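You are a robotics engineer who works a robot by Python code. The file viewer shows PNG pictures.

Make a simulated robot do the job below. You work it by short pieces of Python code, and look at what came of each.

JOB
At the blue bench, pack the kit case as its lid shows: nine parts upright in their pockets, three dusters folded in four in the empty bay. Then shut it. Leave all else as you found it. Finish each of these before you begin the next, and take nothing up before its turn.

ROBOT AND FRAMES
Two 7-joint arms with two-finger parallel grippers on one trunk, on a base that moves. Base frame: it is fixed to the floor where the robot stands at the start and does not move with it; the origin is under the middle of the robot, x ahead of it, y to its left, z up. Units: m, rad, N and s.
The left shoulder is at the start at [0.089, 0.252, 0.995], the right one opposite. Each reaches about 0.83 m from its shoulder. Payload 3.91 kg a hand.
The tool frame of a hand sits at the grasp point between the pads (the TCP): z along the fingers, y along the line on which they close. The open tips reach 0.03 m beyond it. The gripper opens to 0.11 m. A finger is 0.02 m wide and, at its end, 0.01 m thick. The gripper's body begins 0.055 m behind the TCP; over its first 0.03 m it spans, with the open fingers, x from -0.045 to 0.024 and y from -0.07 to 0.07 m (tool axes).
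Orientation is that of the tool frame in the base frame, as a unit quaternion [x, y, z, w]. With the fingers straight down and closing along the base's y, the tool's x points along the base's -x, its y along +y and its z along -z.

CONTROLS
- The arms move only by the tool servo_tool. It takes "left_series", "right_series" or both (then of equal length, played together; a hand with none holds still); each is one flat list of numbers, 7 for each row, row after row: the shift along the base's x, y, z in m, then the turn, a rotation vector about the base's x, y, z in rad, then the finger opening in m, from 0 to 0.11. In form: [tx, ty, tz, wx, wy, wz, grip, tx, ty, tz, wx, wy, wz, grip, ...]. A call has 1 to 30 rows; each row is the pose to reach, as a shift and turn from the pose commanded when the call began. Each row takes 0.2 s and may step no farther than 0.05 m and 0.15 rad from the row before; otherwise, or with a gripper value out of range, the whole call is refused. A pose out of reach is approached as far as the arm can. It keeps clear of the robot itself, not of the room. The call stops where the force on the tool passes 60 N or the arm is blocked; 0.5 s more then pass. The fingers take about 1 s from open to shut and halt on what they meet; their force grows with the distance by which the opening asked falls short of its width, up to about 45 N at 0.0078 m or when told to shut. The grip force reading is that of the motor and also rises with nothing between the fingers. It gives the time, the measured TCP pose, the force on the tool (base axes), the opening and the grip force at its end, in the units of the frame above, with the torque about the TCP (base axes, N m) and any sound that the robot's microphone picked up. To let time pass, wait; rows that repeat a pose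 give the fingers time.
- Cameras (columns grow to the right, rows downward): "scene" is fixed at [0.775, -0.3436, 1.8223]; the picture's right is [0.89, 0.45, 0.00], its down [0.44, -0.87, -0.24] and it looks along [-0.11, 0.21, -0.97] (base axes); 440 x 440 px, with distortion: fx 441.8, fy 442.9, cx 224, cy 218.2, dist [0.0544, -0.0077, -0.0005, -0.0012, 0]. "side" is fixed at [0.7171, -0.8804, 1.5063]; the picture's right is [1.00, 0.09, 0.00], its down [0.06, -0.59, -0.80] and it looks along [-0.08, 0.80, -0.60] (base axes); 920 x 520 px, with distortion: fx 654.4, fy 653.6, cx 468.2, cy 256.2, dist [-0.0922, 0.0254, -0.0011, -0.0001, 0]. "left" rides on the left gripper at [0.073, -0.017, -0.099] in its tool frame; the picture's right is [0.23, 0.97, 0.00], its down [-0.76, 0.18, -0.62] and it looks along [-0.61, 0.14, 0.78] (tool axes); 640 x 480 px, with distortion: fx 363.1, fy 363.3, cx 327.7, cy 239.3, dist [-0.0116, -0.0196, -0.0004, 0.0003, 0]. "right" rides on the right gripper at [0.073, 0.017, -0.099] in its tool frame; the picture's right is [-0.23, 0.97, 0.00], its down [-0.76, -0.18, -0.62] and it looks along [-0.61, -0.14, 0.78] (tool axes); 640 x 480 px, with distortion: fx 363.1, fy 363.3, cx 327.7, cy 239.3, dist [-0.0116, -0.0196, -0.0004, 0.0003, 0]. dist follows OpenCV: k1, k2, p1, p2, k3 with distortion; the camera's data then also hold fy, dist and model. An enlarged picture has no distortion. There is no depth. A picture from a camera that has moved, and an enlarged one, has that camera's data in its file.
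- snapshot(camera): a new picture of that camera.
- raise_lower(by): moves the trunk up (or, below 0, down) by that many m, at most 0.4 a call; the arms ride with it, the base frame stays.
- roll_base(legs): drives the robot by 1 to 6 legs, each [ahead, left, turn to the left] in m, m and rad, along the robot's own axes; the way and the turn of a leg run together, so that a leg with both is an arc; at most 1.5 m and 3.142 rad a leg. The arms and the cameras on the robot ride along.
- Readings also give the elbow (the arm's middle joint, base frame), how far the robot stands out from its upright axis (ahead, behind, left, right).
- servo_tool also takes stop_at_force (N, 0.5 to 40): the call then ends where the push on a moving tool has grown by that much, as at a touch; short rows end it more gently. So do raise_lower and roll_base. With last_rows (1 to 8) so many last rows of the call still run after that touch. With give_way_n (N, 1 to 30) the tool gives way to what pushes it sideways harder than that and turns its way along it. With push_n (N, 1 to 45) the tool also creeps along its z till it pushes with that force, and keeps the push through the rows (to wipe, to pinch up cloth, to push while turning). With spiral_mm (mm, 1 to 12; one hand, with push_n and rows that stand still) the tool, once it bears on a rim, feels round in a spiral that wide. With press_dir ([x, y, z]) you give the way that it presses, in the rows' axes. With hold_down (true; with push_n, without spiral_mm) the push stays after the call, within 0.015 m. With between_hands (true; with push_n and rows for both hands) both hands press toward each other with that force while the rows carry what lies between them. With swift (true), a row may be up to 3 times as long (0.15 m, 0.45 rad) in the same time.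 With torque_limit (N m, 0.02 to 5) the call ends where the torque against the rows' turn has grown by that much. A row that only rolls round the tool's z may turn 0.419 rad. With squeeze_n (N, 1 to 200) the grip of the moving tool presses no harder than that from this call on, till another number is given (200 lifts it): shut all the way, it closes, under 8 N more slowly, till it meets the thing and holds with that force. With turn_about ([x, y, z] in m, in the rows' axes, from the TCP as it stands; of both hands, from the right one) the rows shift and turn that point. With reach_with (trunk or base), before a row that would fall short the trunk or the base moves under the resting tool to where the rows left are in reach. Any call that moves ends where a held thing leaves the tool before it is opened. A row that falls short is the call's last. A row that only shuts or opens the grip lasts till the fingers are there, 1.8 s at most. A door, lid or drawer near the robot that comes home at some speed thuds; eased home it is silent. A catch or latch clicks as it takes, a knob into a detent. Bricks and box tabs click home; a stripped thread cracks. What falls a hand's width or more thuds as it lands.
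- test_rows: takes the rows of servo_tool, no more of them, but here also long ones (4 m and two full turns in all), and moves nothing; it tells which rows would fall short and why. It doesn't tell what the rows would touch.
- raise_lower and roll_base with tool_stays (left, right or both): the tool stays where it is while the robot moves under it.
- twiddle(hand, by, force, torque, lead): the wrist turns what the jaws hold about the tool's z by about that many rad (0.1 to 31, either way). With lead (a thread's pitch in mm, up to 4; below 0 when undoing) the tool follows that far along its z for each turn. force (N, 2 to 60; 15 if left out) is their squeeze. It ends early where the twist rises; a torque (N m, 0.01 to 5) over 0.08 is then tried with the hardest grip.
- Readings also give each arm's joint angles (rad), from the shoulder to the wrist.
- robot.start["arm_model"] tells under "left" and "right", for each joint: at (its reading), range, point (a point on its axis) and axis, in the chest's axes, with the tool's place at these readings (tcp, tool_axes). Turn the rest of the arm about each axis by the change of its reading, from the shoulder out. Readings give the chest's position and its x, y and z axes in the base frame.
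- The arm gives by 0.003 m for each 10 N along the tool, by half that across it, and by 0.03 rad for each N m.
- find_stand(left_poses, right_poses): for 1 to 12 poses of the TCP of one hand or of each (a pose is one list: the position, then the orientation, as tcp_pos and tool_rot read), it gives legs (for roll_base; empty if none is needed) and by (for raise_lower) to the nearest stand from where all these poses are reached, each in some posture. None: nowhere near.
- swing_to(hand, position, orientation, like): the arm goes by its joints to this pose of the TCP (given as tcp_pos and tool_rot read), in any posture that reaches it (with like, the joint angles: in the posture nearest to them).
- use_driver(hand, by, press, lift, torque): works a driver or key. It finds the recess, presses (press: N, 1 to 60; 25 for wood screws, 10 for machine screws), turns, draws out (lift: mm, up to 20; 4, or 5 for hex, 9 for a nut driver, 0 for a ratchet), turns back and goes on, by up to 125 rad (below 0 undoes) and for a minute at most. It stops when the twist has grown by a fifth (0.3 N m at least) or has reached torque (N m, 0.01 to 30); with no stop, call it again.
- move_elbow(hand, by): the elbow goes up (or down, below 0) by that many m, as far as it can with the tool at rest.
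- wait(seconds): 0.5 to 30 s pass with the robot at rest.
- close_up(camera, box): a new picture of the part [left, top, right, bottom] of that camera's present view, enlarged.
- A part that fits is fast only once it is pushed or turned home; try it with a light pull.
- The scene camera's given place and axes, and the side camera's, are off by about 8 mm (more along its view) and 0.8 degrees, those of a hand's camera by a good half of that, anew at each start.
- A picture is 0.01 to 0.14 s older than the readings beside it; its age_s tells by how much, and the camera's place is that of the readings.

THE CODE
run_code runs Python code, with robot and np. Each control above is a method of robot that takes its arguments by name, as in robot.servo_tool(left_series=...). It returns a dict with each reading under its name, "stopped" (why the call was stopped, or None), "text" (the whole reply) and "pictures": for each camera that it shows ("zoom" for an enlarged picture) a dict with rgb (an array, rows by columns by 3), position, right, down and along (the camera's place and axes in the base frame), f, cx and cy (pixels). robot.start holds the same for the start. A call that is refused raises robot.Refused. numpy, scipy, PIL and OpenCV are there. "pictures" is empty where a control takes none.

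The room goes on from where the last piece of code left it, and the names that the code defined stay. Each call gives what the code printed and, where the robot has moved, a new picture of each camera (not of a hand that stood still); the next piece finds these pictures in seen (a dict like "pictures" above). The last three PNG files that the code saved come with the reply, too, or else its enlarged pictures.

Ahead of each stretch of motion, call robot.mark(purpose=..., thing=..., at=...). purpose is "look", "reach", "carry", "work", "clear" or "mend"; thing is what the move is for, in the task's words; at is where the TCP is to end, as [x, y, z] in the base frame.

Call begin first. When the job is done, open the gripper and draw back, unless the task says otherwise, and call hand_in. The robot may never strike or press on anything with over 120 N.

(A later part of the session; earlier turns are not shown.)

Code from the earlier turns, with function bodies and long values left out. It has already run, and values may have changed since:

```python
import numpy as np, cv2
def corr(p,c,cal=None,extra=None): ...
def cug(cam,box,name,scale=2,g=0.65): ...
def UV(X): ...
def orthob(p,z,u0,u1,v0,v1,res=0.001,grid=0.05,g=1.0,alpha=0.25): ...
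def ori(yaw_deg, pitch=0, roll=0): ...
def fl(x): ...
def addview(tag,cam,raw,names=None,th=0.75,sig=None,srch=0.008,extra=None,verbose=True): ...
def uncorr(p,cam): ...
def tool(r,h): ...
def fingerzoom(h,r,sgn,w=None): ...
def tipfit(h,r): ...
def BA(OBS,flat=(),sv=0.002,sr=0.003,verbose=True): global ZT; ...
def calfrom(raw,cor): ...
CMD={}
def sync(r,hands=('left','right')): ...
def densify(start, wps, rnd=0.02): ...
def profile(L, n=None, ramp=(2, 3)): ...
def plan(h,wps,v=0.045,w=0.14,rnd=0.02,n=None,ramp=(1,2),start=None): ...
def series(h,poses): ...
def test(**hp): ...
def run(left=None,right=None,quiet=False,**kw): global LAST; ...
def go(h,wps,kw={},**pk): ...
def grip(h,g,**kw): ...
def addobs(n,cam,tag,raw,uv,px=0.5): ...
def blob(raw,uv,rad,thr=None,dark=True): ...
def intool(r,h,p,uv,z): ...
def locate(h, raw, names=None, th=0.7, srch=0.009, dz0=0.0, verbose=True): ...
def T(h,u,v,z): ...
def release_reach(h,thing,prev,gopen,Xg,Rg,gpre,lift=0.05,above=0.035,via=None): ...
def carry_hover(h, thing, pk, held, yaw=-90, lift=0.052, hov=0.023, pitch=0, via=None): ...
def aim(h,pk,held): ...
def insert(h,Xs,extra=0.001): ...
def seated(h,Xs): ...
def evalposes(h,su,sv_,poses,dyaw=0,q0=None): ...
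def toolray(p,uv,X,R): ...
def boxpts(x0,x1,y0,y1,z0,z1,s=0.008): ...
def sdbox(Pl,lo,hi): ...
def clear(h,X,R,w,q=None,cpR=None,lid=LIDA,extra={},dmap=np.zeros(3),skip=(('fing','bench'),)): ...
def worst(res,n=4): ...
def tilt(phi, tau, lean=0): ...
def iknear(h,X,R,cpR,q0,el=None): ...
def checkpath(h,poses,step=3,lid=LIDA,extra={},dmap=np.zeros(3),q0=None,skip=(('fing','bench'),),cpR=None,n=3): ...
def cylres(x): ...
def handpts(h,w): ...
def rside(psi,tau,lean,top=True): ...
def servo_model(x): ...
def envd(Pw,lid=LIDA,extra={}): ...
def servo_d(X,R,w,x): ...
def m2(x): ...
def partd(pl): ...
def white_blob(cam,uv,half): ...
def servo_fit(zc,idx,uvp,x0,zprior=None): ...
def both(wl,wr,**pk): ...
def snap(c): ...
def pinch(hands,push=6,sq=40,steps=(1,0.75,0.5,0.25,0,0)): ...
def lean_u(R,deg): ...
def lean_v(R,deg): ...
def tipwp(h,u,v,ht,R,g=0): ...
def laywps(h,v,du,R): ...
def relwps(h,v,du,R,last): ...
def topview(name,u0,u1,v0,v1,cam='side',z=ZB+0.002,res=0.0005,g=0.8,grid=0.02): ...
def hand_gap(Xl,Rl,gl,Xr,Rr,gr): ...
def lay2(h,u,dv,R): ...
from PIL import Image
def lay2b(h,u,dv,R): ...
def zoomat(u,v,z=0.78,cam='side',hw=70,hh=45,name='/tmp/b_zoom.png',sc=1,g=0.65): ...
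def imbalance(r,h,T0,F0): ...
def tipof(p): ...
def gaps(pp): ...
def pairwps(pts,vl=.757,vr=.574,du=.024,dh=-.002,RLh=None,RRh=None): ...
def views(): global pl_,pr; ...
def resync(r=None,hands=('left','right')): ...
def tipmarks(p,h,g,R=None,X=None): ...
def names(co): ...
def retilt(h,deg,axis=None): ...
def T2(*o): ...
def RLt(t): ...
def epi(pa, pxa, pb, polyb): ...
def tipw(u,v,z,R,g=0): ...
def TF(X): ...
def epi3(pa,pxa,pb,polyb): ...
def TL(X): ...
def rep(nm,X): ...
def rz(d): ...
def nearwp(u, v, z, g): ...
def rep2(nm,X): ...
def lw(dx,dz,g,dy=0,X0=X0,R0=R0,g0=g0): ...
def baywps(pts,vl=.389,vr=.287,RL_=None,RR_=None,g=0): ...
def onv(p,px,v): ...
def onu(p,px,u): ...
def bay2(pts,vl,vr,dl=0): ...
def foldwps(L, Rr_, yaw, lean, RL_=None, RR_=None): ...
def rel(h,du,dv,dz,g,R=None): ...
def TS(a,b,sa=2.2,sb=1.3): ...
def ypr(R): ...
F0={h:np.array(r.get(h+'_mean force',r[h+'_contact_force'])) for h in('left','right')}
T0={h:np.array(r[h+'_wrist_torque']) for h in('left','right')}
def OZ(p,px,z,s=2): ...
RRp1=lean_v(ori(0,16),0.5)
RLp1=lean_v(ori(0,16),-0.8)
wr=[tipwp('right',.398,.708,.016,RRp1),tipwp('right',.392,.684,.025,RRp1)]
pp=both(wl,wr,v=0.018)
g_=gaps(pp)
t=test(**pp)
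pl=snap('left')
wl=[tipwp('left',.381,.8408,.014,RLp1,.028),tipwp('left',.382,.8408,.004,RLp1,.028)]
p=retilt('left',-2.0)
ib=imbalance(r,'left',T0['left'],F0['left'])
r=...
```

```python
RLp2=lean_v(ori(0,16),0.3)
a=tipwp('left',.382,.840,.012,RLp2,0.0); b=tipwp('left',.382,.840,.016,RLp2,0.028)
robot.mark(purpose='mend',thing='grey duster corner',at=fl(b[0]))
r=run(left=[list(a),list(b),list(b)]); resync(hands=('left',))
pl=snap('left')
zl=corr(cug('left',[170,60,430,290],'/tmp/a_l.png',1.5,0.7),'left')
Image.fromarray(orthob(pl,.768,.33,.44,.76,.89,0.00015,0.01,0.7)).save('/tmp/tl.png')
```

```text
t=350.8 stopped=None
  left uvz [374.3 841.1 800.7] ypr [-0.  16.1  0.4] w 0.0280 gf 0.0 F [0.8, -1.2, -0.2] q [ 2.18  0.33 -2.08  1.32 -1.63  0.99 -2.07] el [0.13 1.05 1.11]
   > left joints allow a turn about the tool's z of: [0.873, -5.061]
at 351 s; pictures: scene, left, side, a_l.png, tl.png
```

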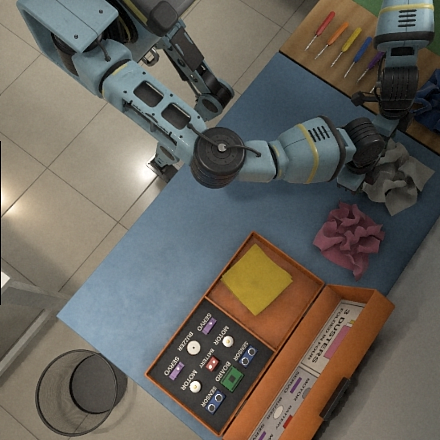

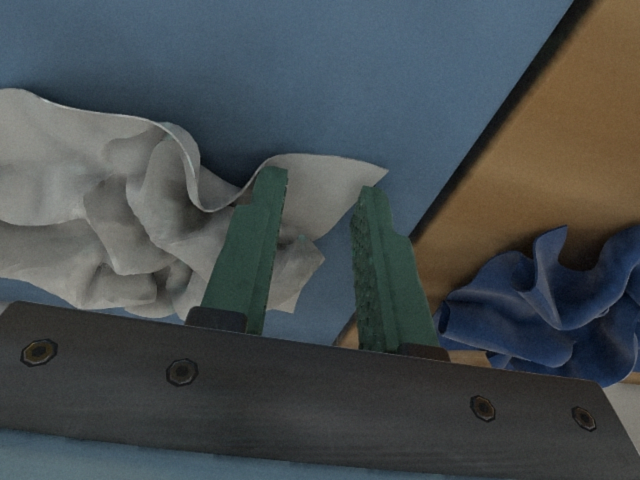

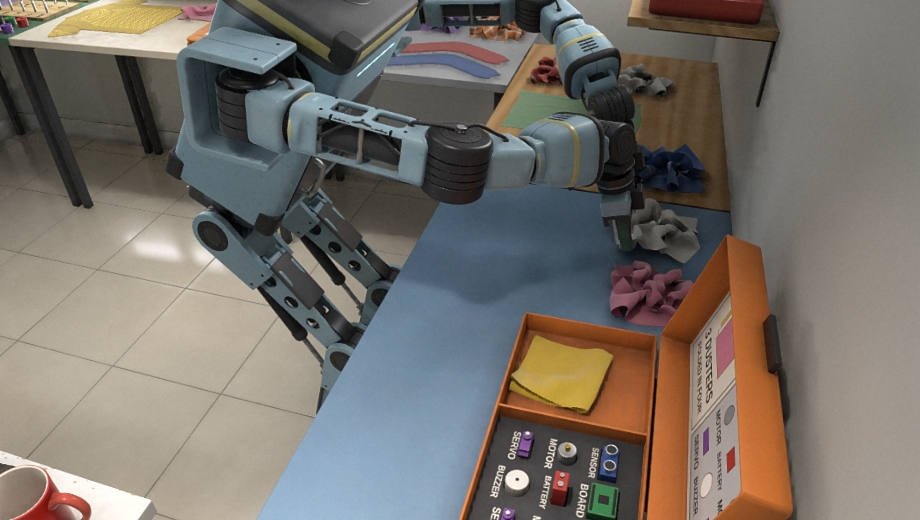

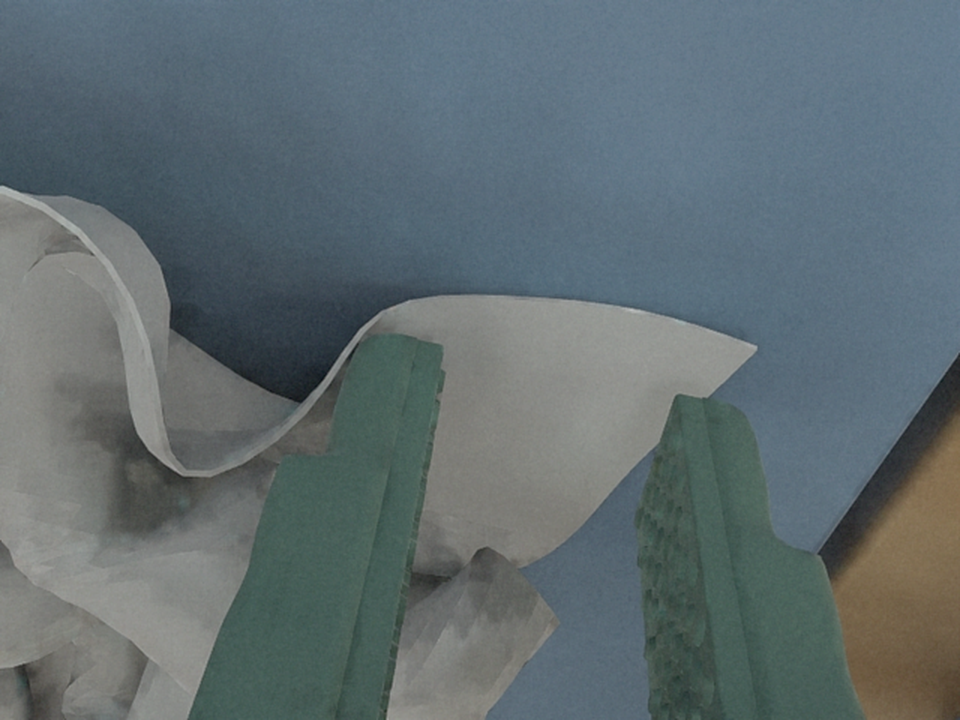

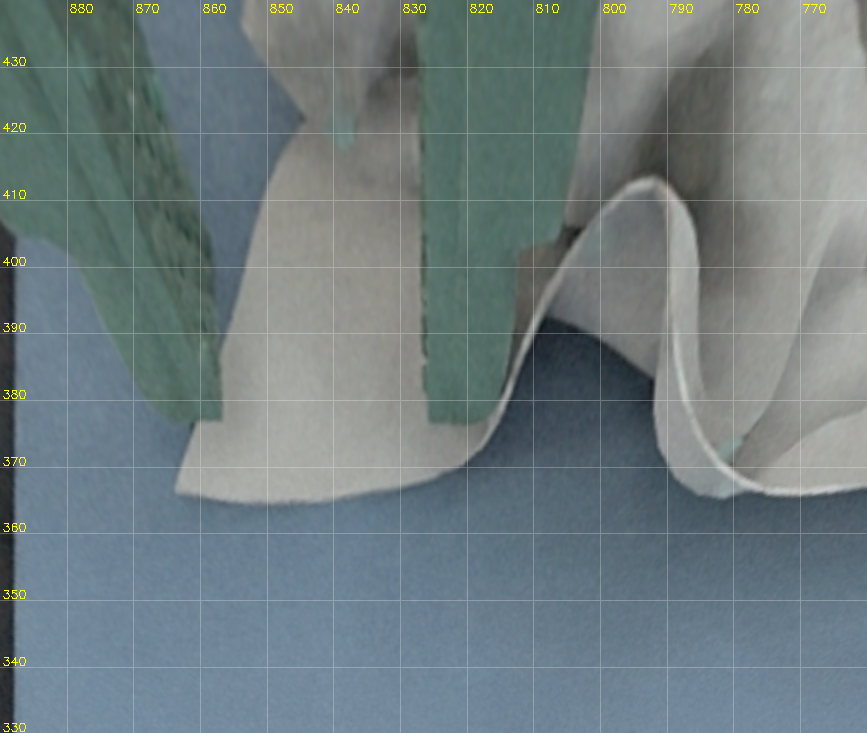

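```python
RLp2=lean_v(ori(0,14),1.0)
wl=[tipwp('left',.384,.838,.004,RLp2,.028)]
r=go('left',wl,v=0.012)
F0['left']=np.array(r['left_contact_force']); T0['left']=np.array(r['left_wrist_torque'])
r=run(left=[CMD['left']]*4,push_n=9)
ib=imbalance(r,'left',T0['left'],F0['left']); print(ib, np.round(UV(tipof(CMD['left']))*1000,1))
zl=corr(cug('left',[220,90,440,290],'/tmp/a_l.png',1.5,0.7),'left')
```

```text
t=351.5 stopped=None
  left uvz [376.7 836.9 794. ] ypr [-0.3 13.9  1.1] w 0.0280 gf 0.0 F [0.7, -1.0, -0.1] q [ 2.16  0.29 -2.06  1.25 -1.58  1.02 -2.13] el [0.13 1.04 1.1 ]
   > left joints allow a turn about the tool's z of: [0.873, -5.061]
t=352.5 stopped=None
  left uvz [379.6 837.  791.3] ypr [-0.2 14.1  0.7] w 0.0280 gf 0.1 F [-1.4, -0.1, 8.8] q [ 2.15  0.29 -2.06  1.23 -1.58  1.01 -2.14] el [0.13 1.04 1.1 ]
   > left joints allow a turn about the tool's z of: [0.698, -5.061]
{'Fz': np.float64(5.8), 'y_mm': np.float64(-25.3), 'x_mm': np.float64(11.3), 'ydir_v': 1.0} [386.  837.3 765.8]
at 353 s; pictures: scene, left, side, a_l.png
```

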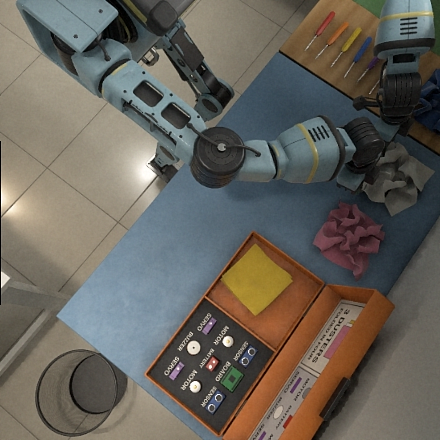

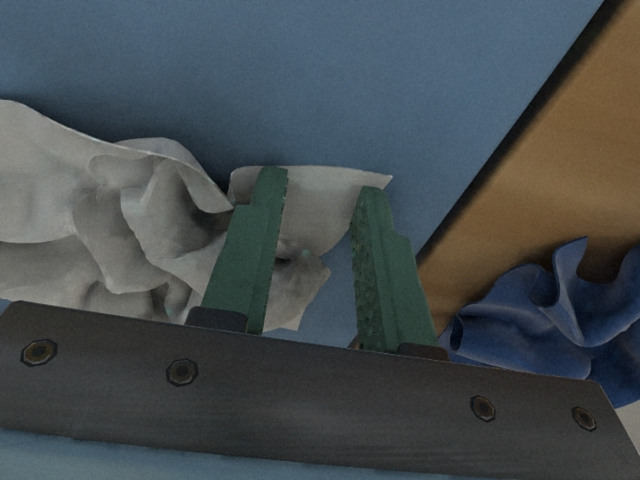

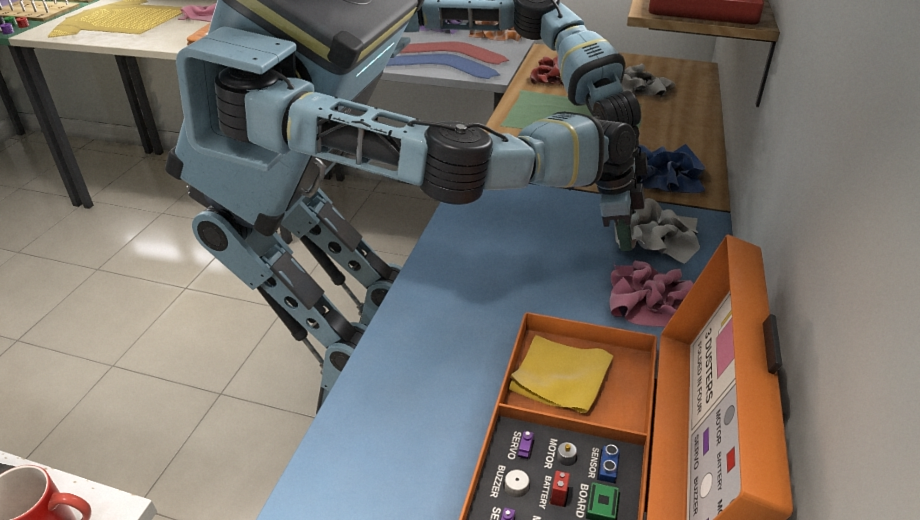

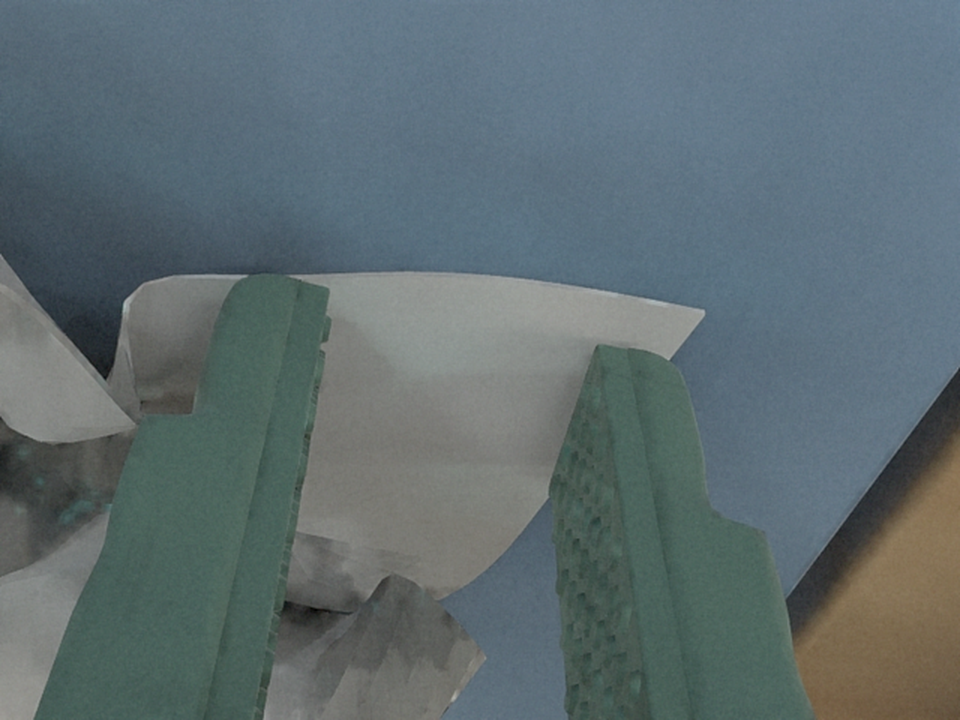

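```python
p=retilt('left',0.7)
r=run(left=[p,p,p],push_n=9)
ib=imbalance(r,'left',T0['left'],F0['left']); print(ib, np.round(UV(tipof(CMD['left']))*1000,1))
if abs(ib['y_mm'])<11 and ib['Fz']>2:
    r=pinch(['left'],push=9,steps=(0.66,0.33,0))
zl=corr(cug('left',[220,90,440,290],'/tmp/b_l.png',1.5,0.7),'left')
```

```text
t=353.3 stopped=None
  left uvz [379.9 837.1 791.2] ypr [-0.2 13.8  0.2] w 0.0280 gf 0.1 F [-1.2, 0.3, 8.4] q [ 2.14  0.29 -2.05  1.23 -1.58  1.01 -2.15] el [0.13 1.04 1.1 ]
   > left joints allow a turn about the tool's z of: [0.698, -5.061]
{'Fz': np.float64(8.6), 'y_mm': np.float64(-11.7), 'x_mm': np.float64(5.6), 'ydir_v': 1.0} [386.2 837.2 765.7]
at 353 s; pictures: scene, side, b_l.png
```

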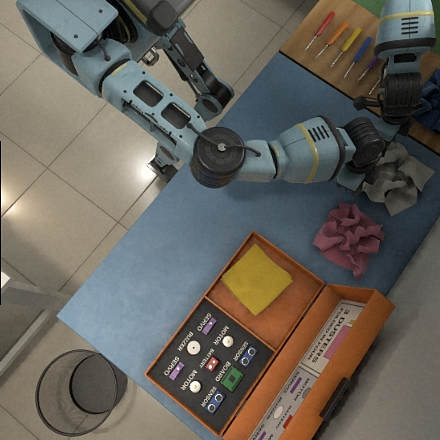

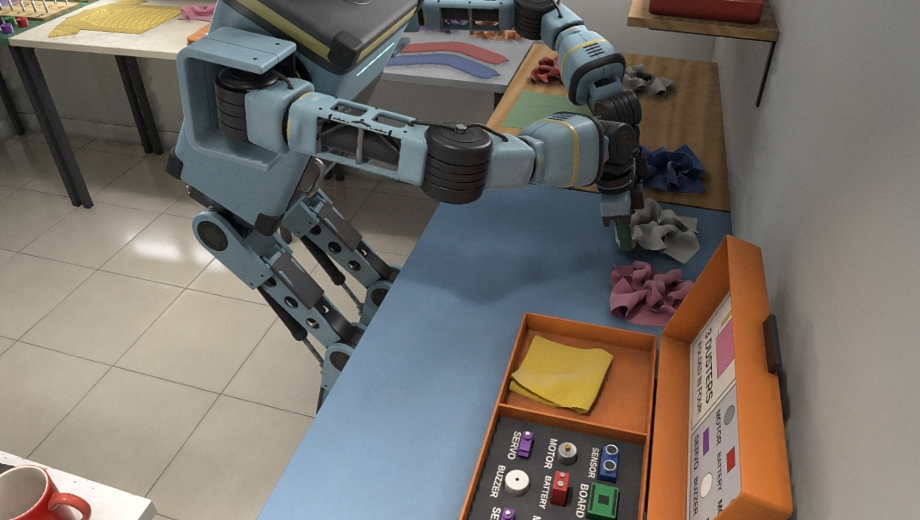

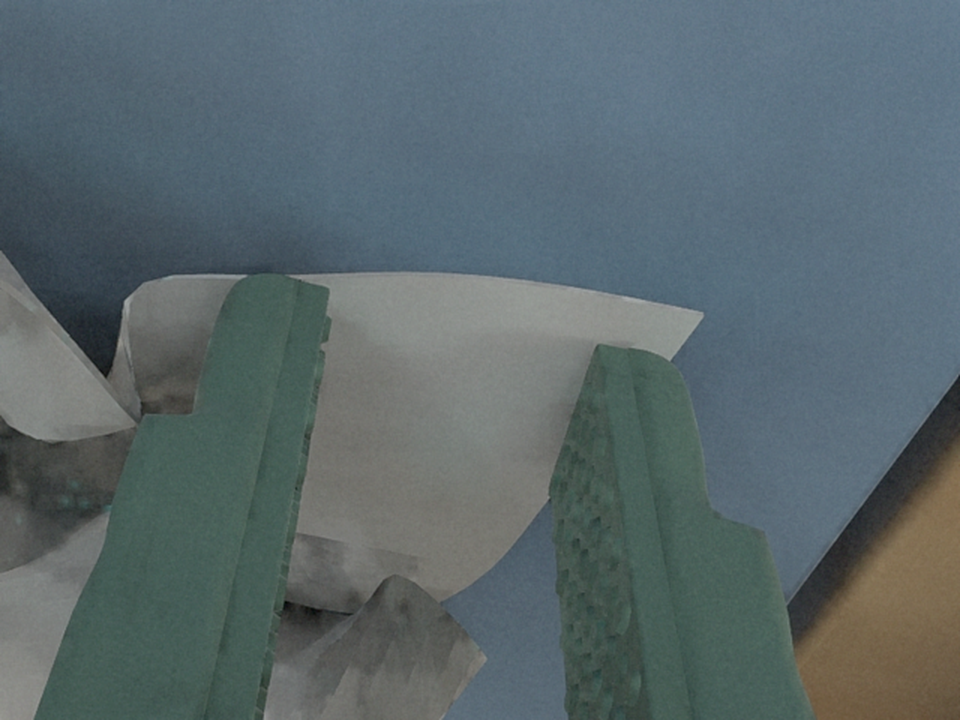

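```python
p=retilt('left',0.45)
r=run(left=[p,p,[p[0],p[1],0.018],[p[0],p[1],0.009],[p[0],p[1],0.0]],push_n=10,squeeze_n=40)
zl=corr(cug('left',[220,90,440,290],'/tmp/b_l.png',1.5,0.7),'left')
```

```text
t=354.8 stopped=stopped in row 3 (left hand): the held thing left the tool; the commanded pose is now the measured one
  left uvz [381.4 837.  791.4] ypr [-0.4 14.  -0.2] w 0.0164 gf 0.9 F [1.0, -0.3, 1.5] q [ 2.14  0.3  -2.05  1.23 -1.58  1.   -2.16] el [0.13 1.04 1.09]
   > left joints allow a turn about the tool's z of: [0.698, -5.061] | stopped in row 3 (left hand): the held thing left the tool; the commanded pose is now the measured one
at 355 s; pictures: scene, left, side, b_l.png
```

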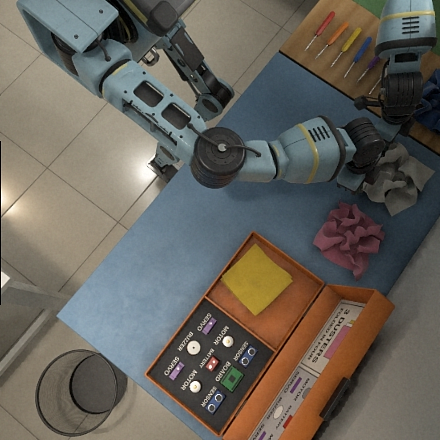

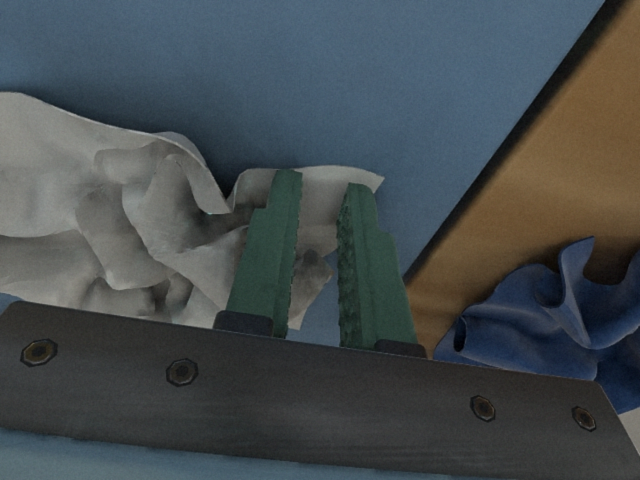

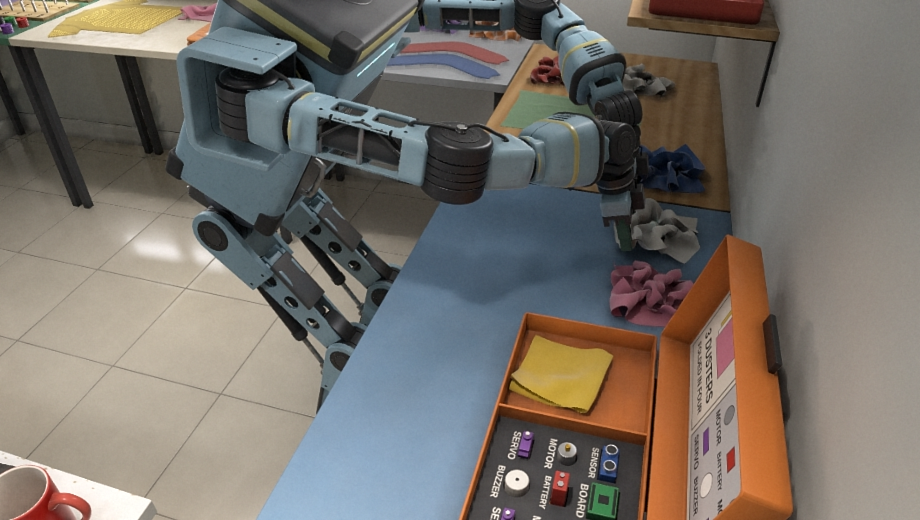

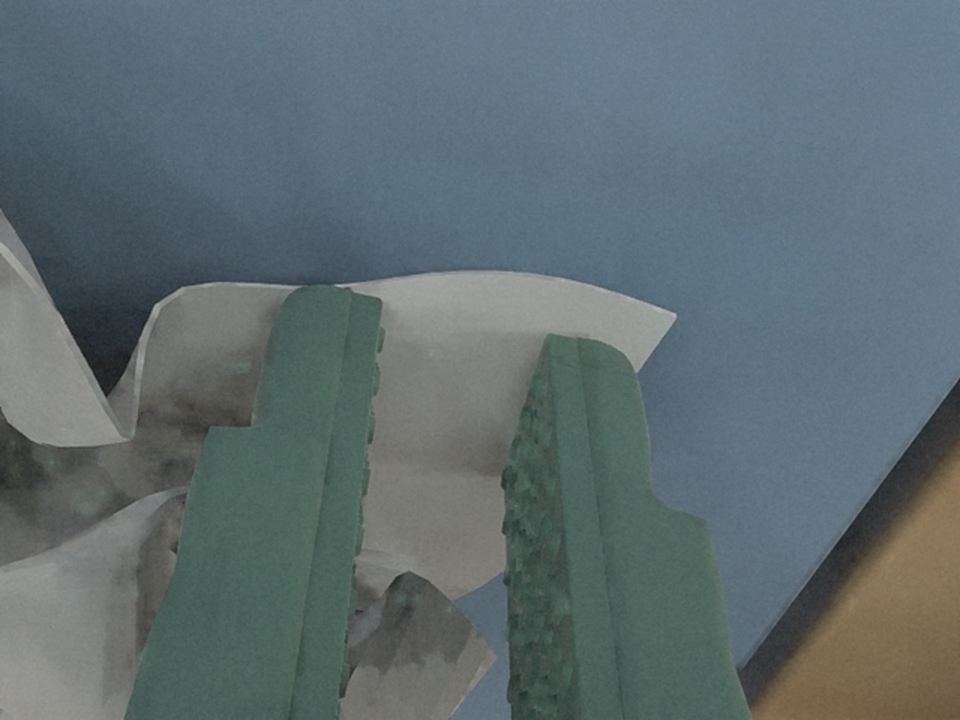

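```python
X,R,_=CMD['left']; CMD['left']=[X,R,0.0164]
r=run(left=[[X,R,0.0164]]*3+[[X,R,0.0]],push_n=9,squeeze_n=40)
zl=corr(cug('left',[220,90,440,290],'/tmp/b_l.png',1.5,0.7),'left')
```

```text
t=361.1 stopped=None
  left uvz [382.  836.6 791.3] ypr [-0.4 14.4 -0.2] w 0.0000 gf 34.3 F [-0.3, 0.7, 9.2] q [ 2.14  0.3  -2.05  1.23 -1.59  1.   -2.15] el [0.13 1.04 1.09]
   > left joints allow a turn about the tool's z of: [0.698, -5.061]
at 361 s; pictures: scene, left, side, b_l.png
```

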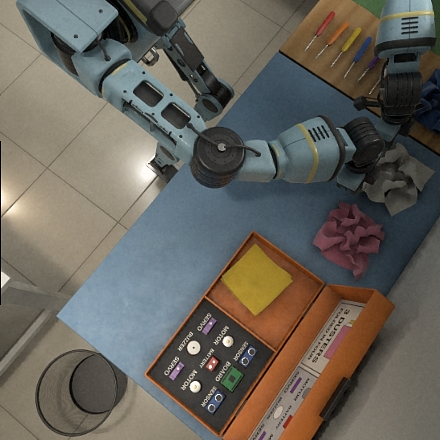

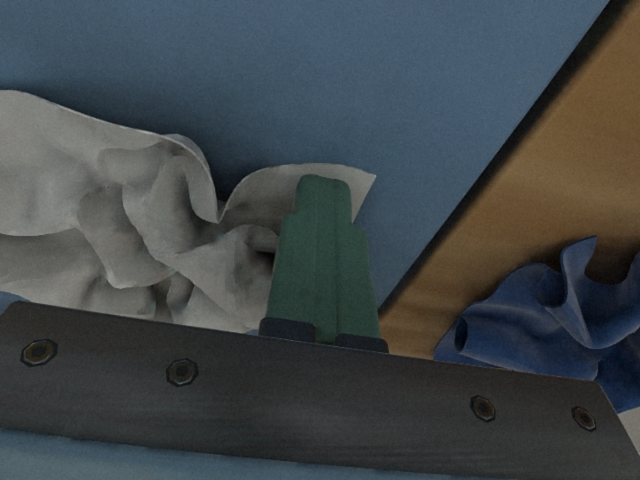

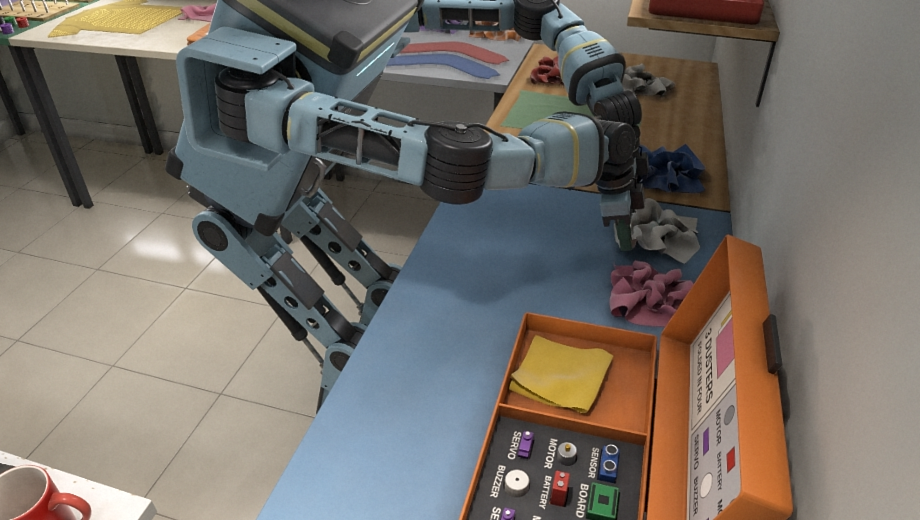

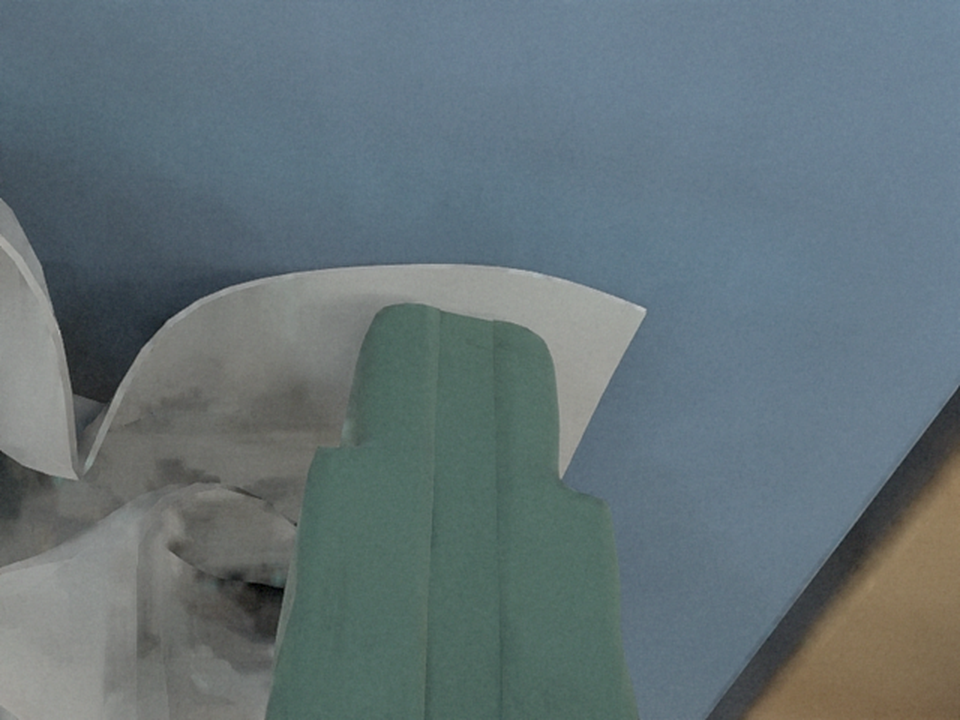

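```python
RLp2=lean_v(ori(0,8),-0.1)
pr_=plan('right',[tipwp('right',.355,.650,.028,RRp1)],n=5)
robot.mark(purpose='mend',thing='grey duster corner',at=fl(tipwp('left',.38,.83,.016,RLp2)[0]))
r=run(right=pr_)
a=tipwp('left',.386,.836,.013,lean_v(ori(0,12),0),0.0); b=tipwp('left',.382,.832,.017,RLp2,0.036)
r=run(left=[list(a),list(b),list(b)]); resync(hands=('left',))
pl=snap('left')
zl=corr(cug('left',[170,60,430,290],'/tmp/a_l.png',1.5,0.7),'left')
Image.fromarray(orthob(pl,.768,.33,.44,.76,.89,0.00015,0.01,0.7)).save('/tmp/tl.png')
```

```text
t=363.2 stopped=None
  right uvz [347.7 649.5 820. ] ypr [ 0.1 16.1  0.4] w 0.0018 gf 44.8 F [-0.2, 0.6, -0.4] q [ 1.98  0.29 -1.67  1.37 -1.91  1.28 -2.01] el [0.13 0.4  1.05]
   > right joints allow a turn about the tool's z of: [5.411, -1.047]
t=364.2 stopped=None
  left uvz [378.1 832.1 802.5] ypr [-0.1  7.7  0. ] w 0.0360 gf 0.0 F [0.3, -0.5, -0.1] q [ 2.13  0.26 -2.    1.13 -1.46  1.12 -2.27] el [0.14 1.03 1.09]
   > left joints allow a turn about the tool's z of: [0.698, -5.411]
at 364 s; pictures: scene, right, left, side, a_l.png, tl.png
```

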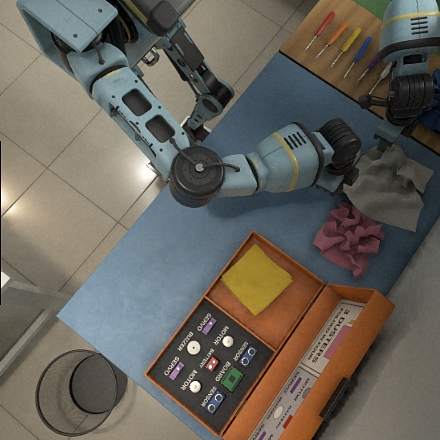

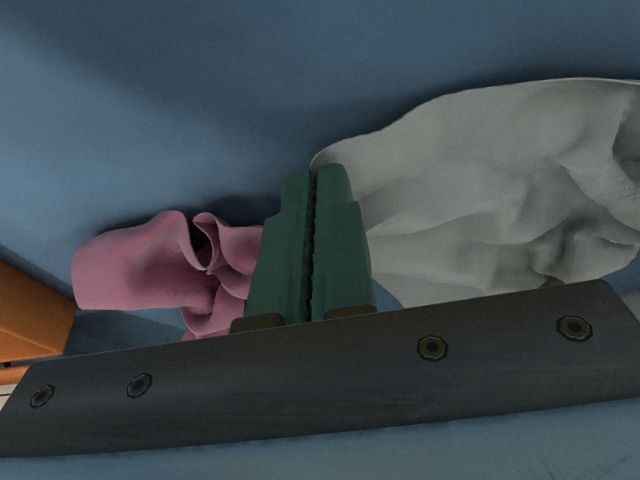

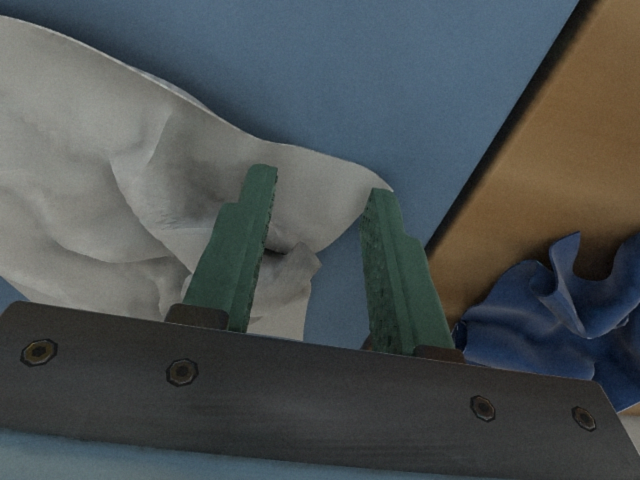

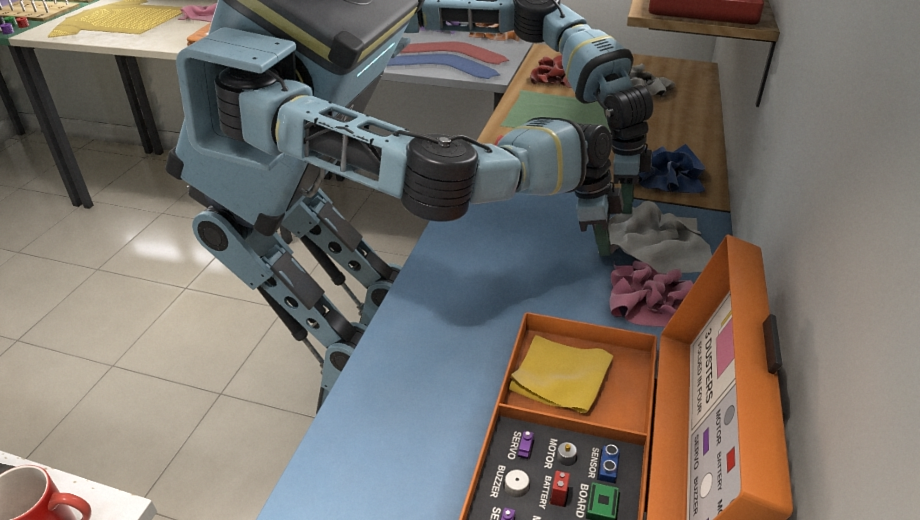

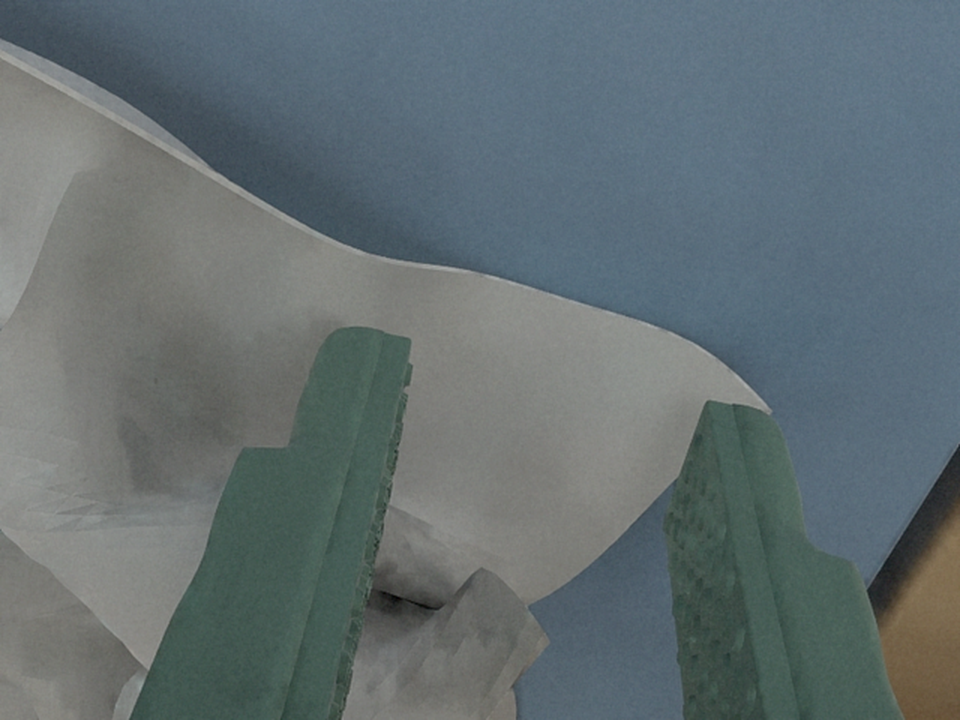

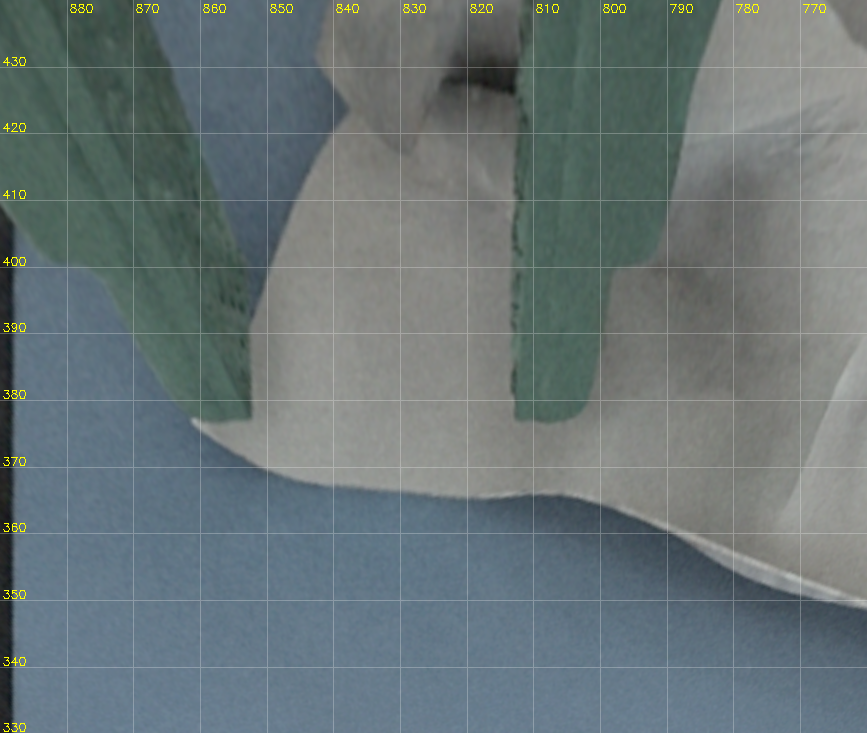

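```python
def imb2(r,h):
    rr={k:v for k,v in r.items() if k!=h+'_mean force'}
    return imbalance(rr,h,T0[h],F0[h])
RLp2=lean_v(ori(0,6),-0.15)
r=go('left',[tipwp('left',.382,.827,.003,RLp2,.036)],v=0.012)
F0['left']=np.array(r['left_contact_force']); T0['left']=np.array(r['left_wrist_torque'])
r=run(left=[CMD['left']]*4,push_n=9)
ib=imb2(r,'left'); print(ib, np.round(UV(tipof(CMD['left']))*1000,1))
zl=corr(cug('left',[220,90,440,290],'/tmp/a_l.png',1.5,0.7),'left')
if abs(ib['y_mm'])<14 and ib['Fz']>4:
    X,R,g=CMD['left']; r=run(left=[[X,R,g],[X,R,0.0]],push_n=9,squeeze_n=40)
    zl=corr(cug('left',[220,90,440,290],'/tmp/b_l.png',1.5,0.7),'left')
```

```text
t=364.9 stopped=None
  left uvz [380.  827.1 793.6] ypr [ 0.   6.2 -0.4] w 0.0360 gf 0.1 F [0.1, -0.4, 0.0] q [ 2.1   0.23 -1.99  1.07 -1.44  1.13 -2.31] el [0.14 1.02 1.08]
   > left joints allow a turn about the tool's z of: [0.698, -5.411]
t=365.9 stopped=None
  left uvz [380.2 826.9 790.6] ypr [ 0.2  6.1 -0.3] w 0.0360 gf 0.0 F [-1.1, 0.4, 9.7] q [ 2.1   0.23 -1.99  1.05 -1.44  1.13 -2.31] el [0.14 1.01 1.08]
   > left joints allow a turn about the tool's z of: [0.698, -5.411]
{'Fz': np.float64(9.8), 'y_mm': np.float64(16.1), 'x_mm': np.float64(10.7), 'ydir_v': 1.0} [383.  826.8 764.5]
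at 366 s; pictures: scene, left, side, a_l.png
```

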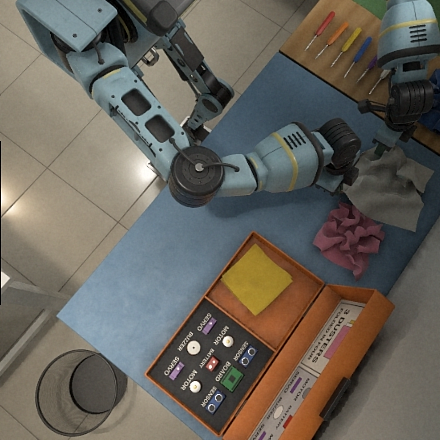

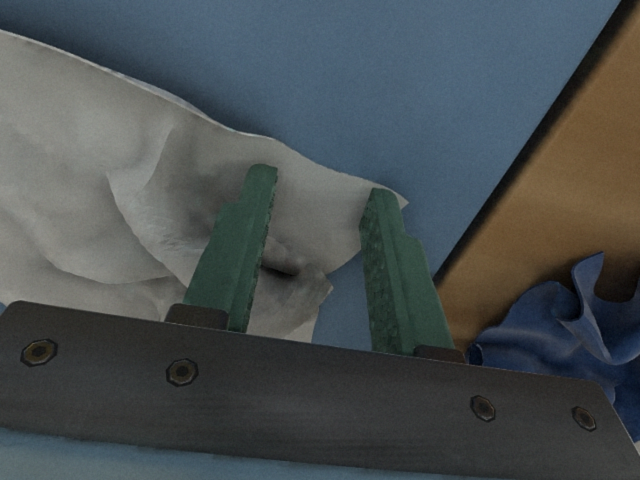

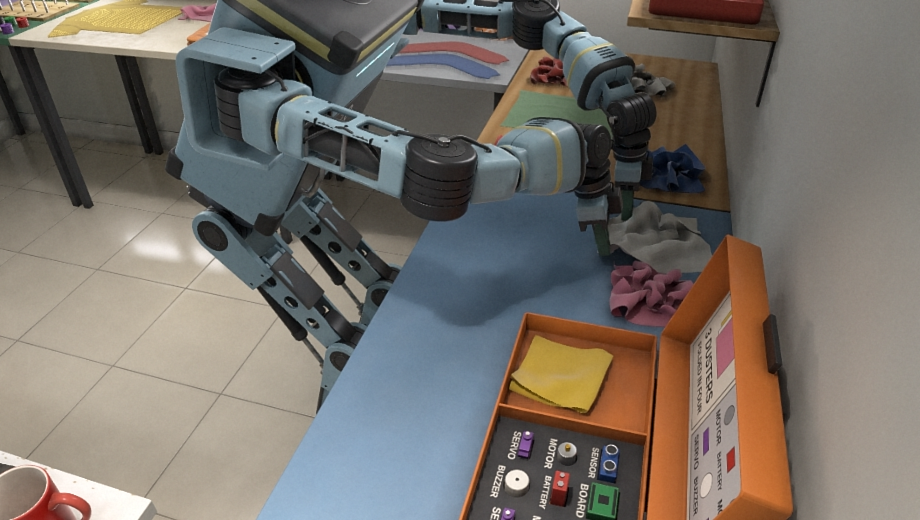

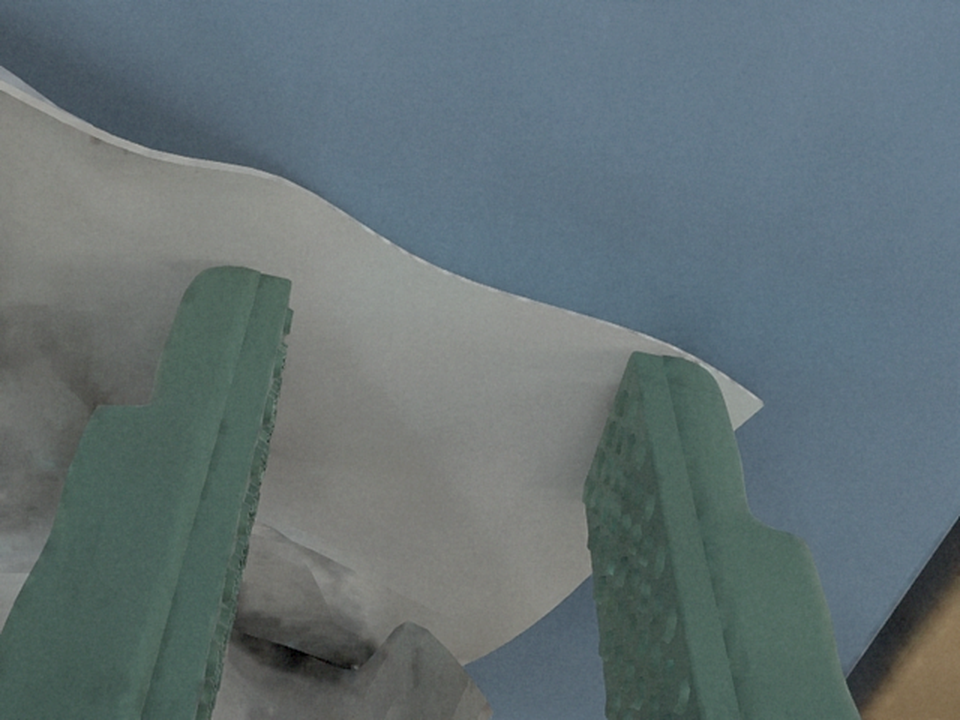

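```python
p=retilt('left',-0.35)
r=run(left=[p,p,p,[p[0],p[1],0.0]],push_n=9,squeeze_n=40)
zl=corr(cug('left',[220,90,440,290],'/tmp/b_l.png',1.5,0.7),'left')
```

```text
t=368.0 stopped=None
  left uvz [381.1 826.9 790.3] ypr [ 0.2  6.3 -0.2] w 0.0000 gf 34.9 F [2.5, -0.5, 8.9] q [ 2.1   0.23 -1.99  1.05 -1.44  1.13 -2.31] el [0.14 1.01 1.08]
   > left joints allow a turn about the tool's z of: [0.698, -5.411]
at 368 s; pictures: scene, left, side, b_l.png
```

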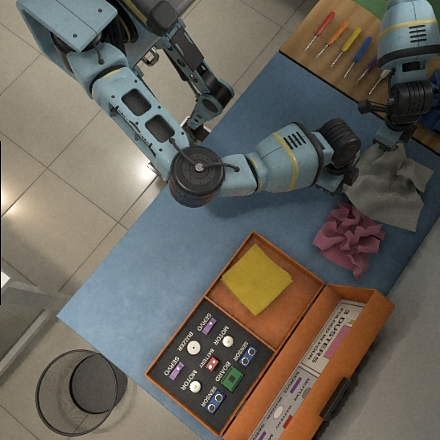

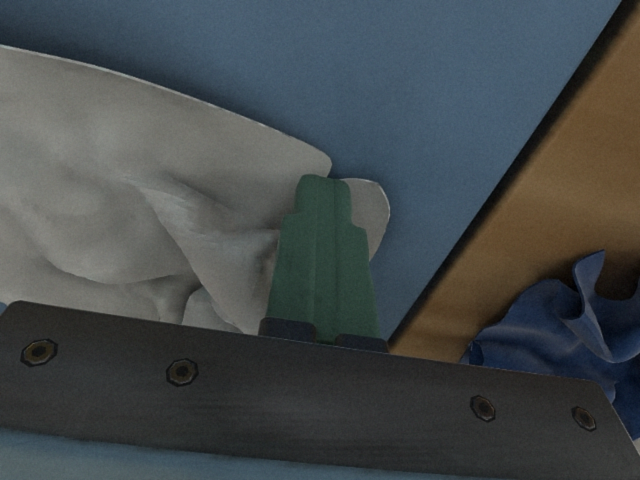

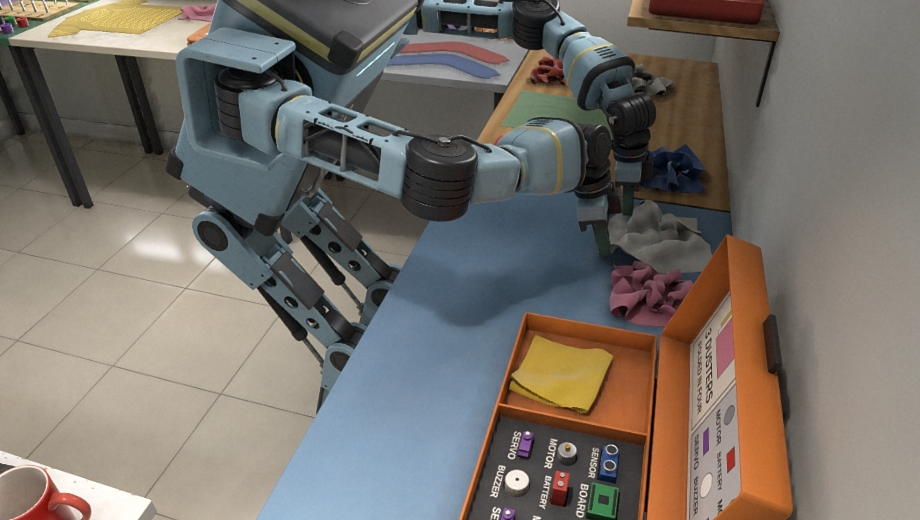

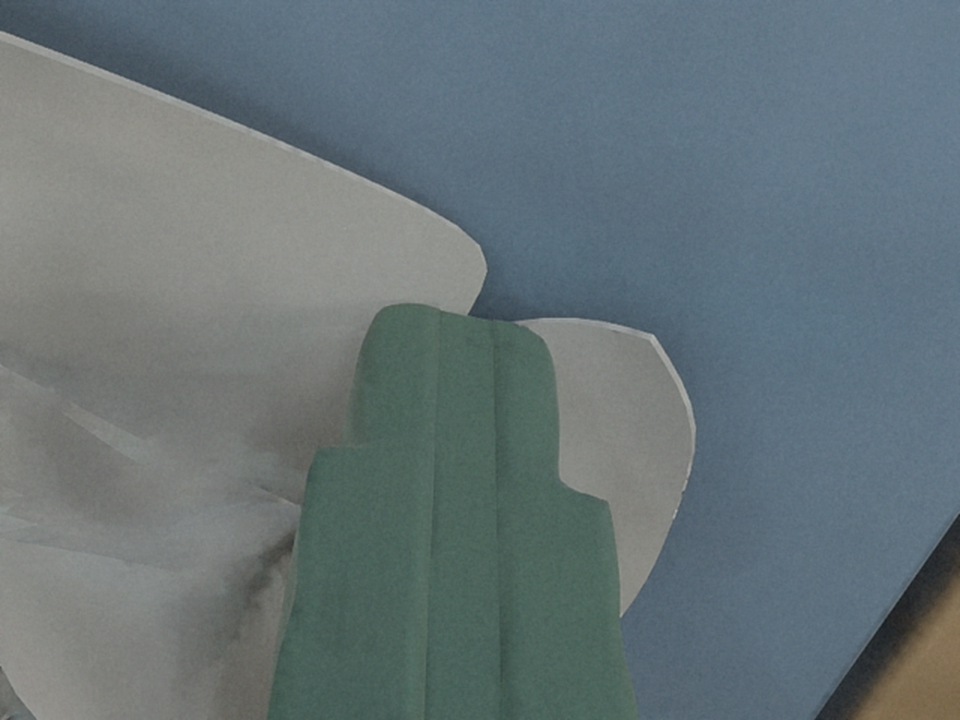

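```python
zs=zoomat(0.385,0.83,0.78,'side',hw=26,hh=18,name='/tmp/d_s.png',sc=1)
zsc=zoomat(0.385,0.83,0.78,'scene',hw=22,hh=22,name='/tmp/c_s.png',sc=2)
```

```text
at 368 s; pictures: d_s.png, c_s.png
```

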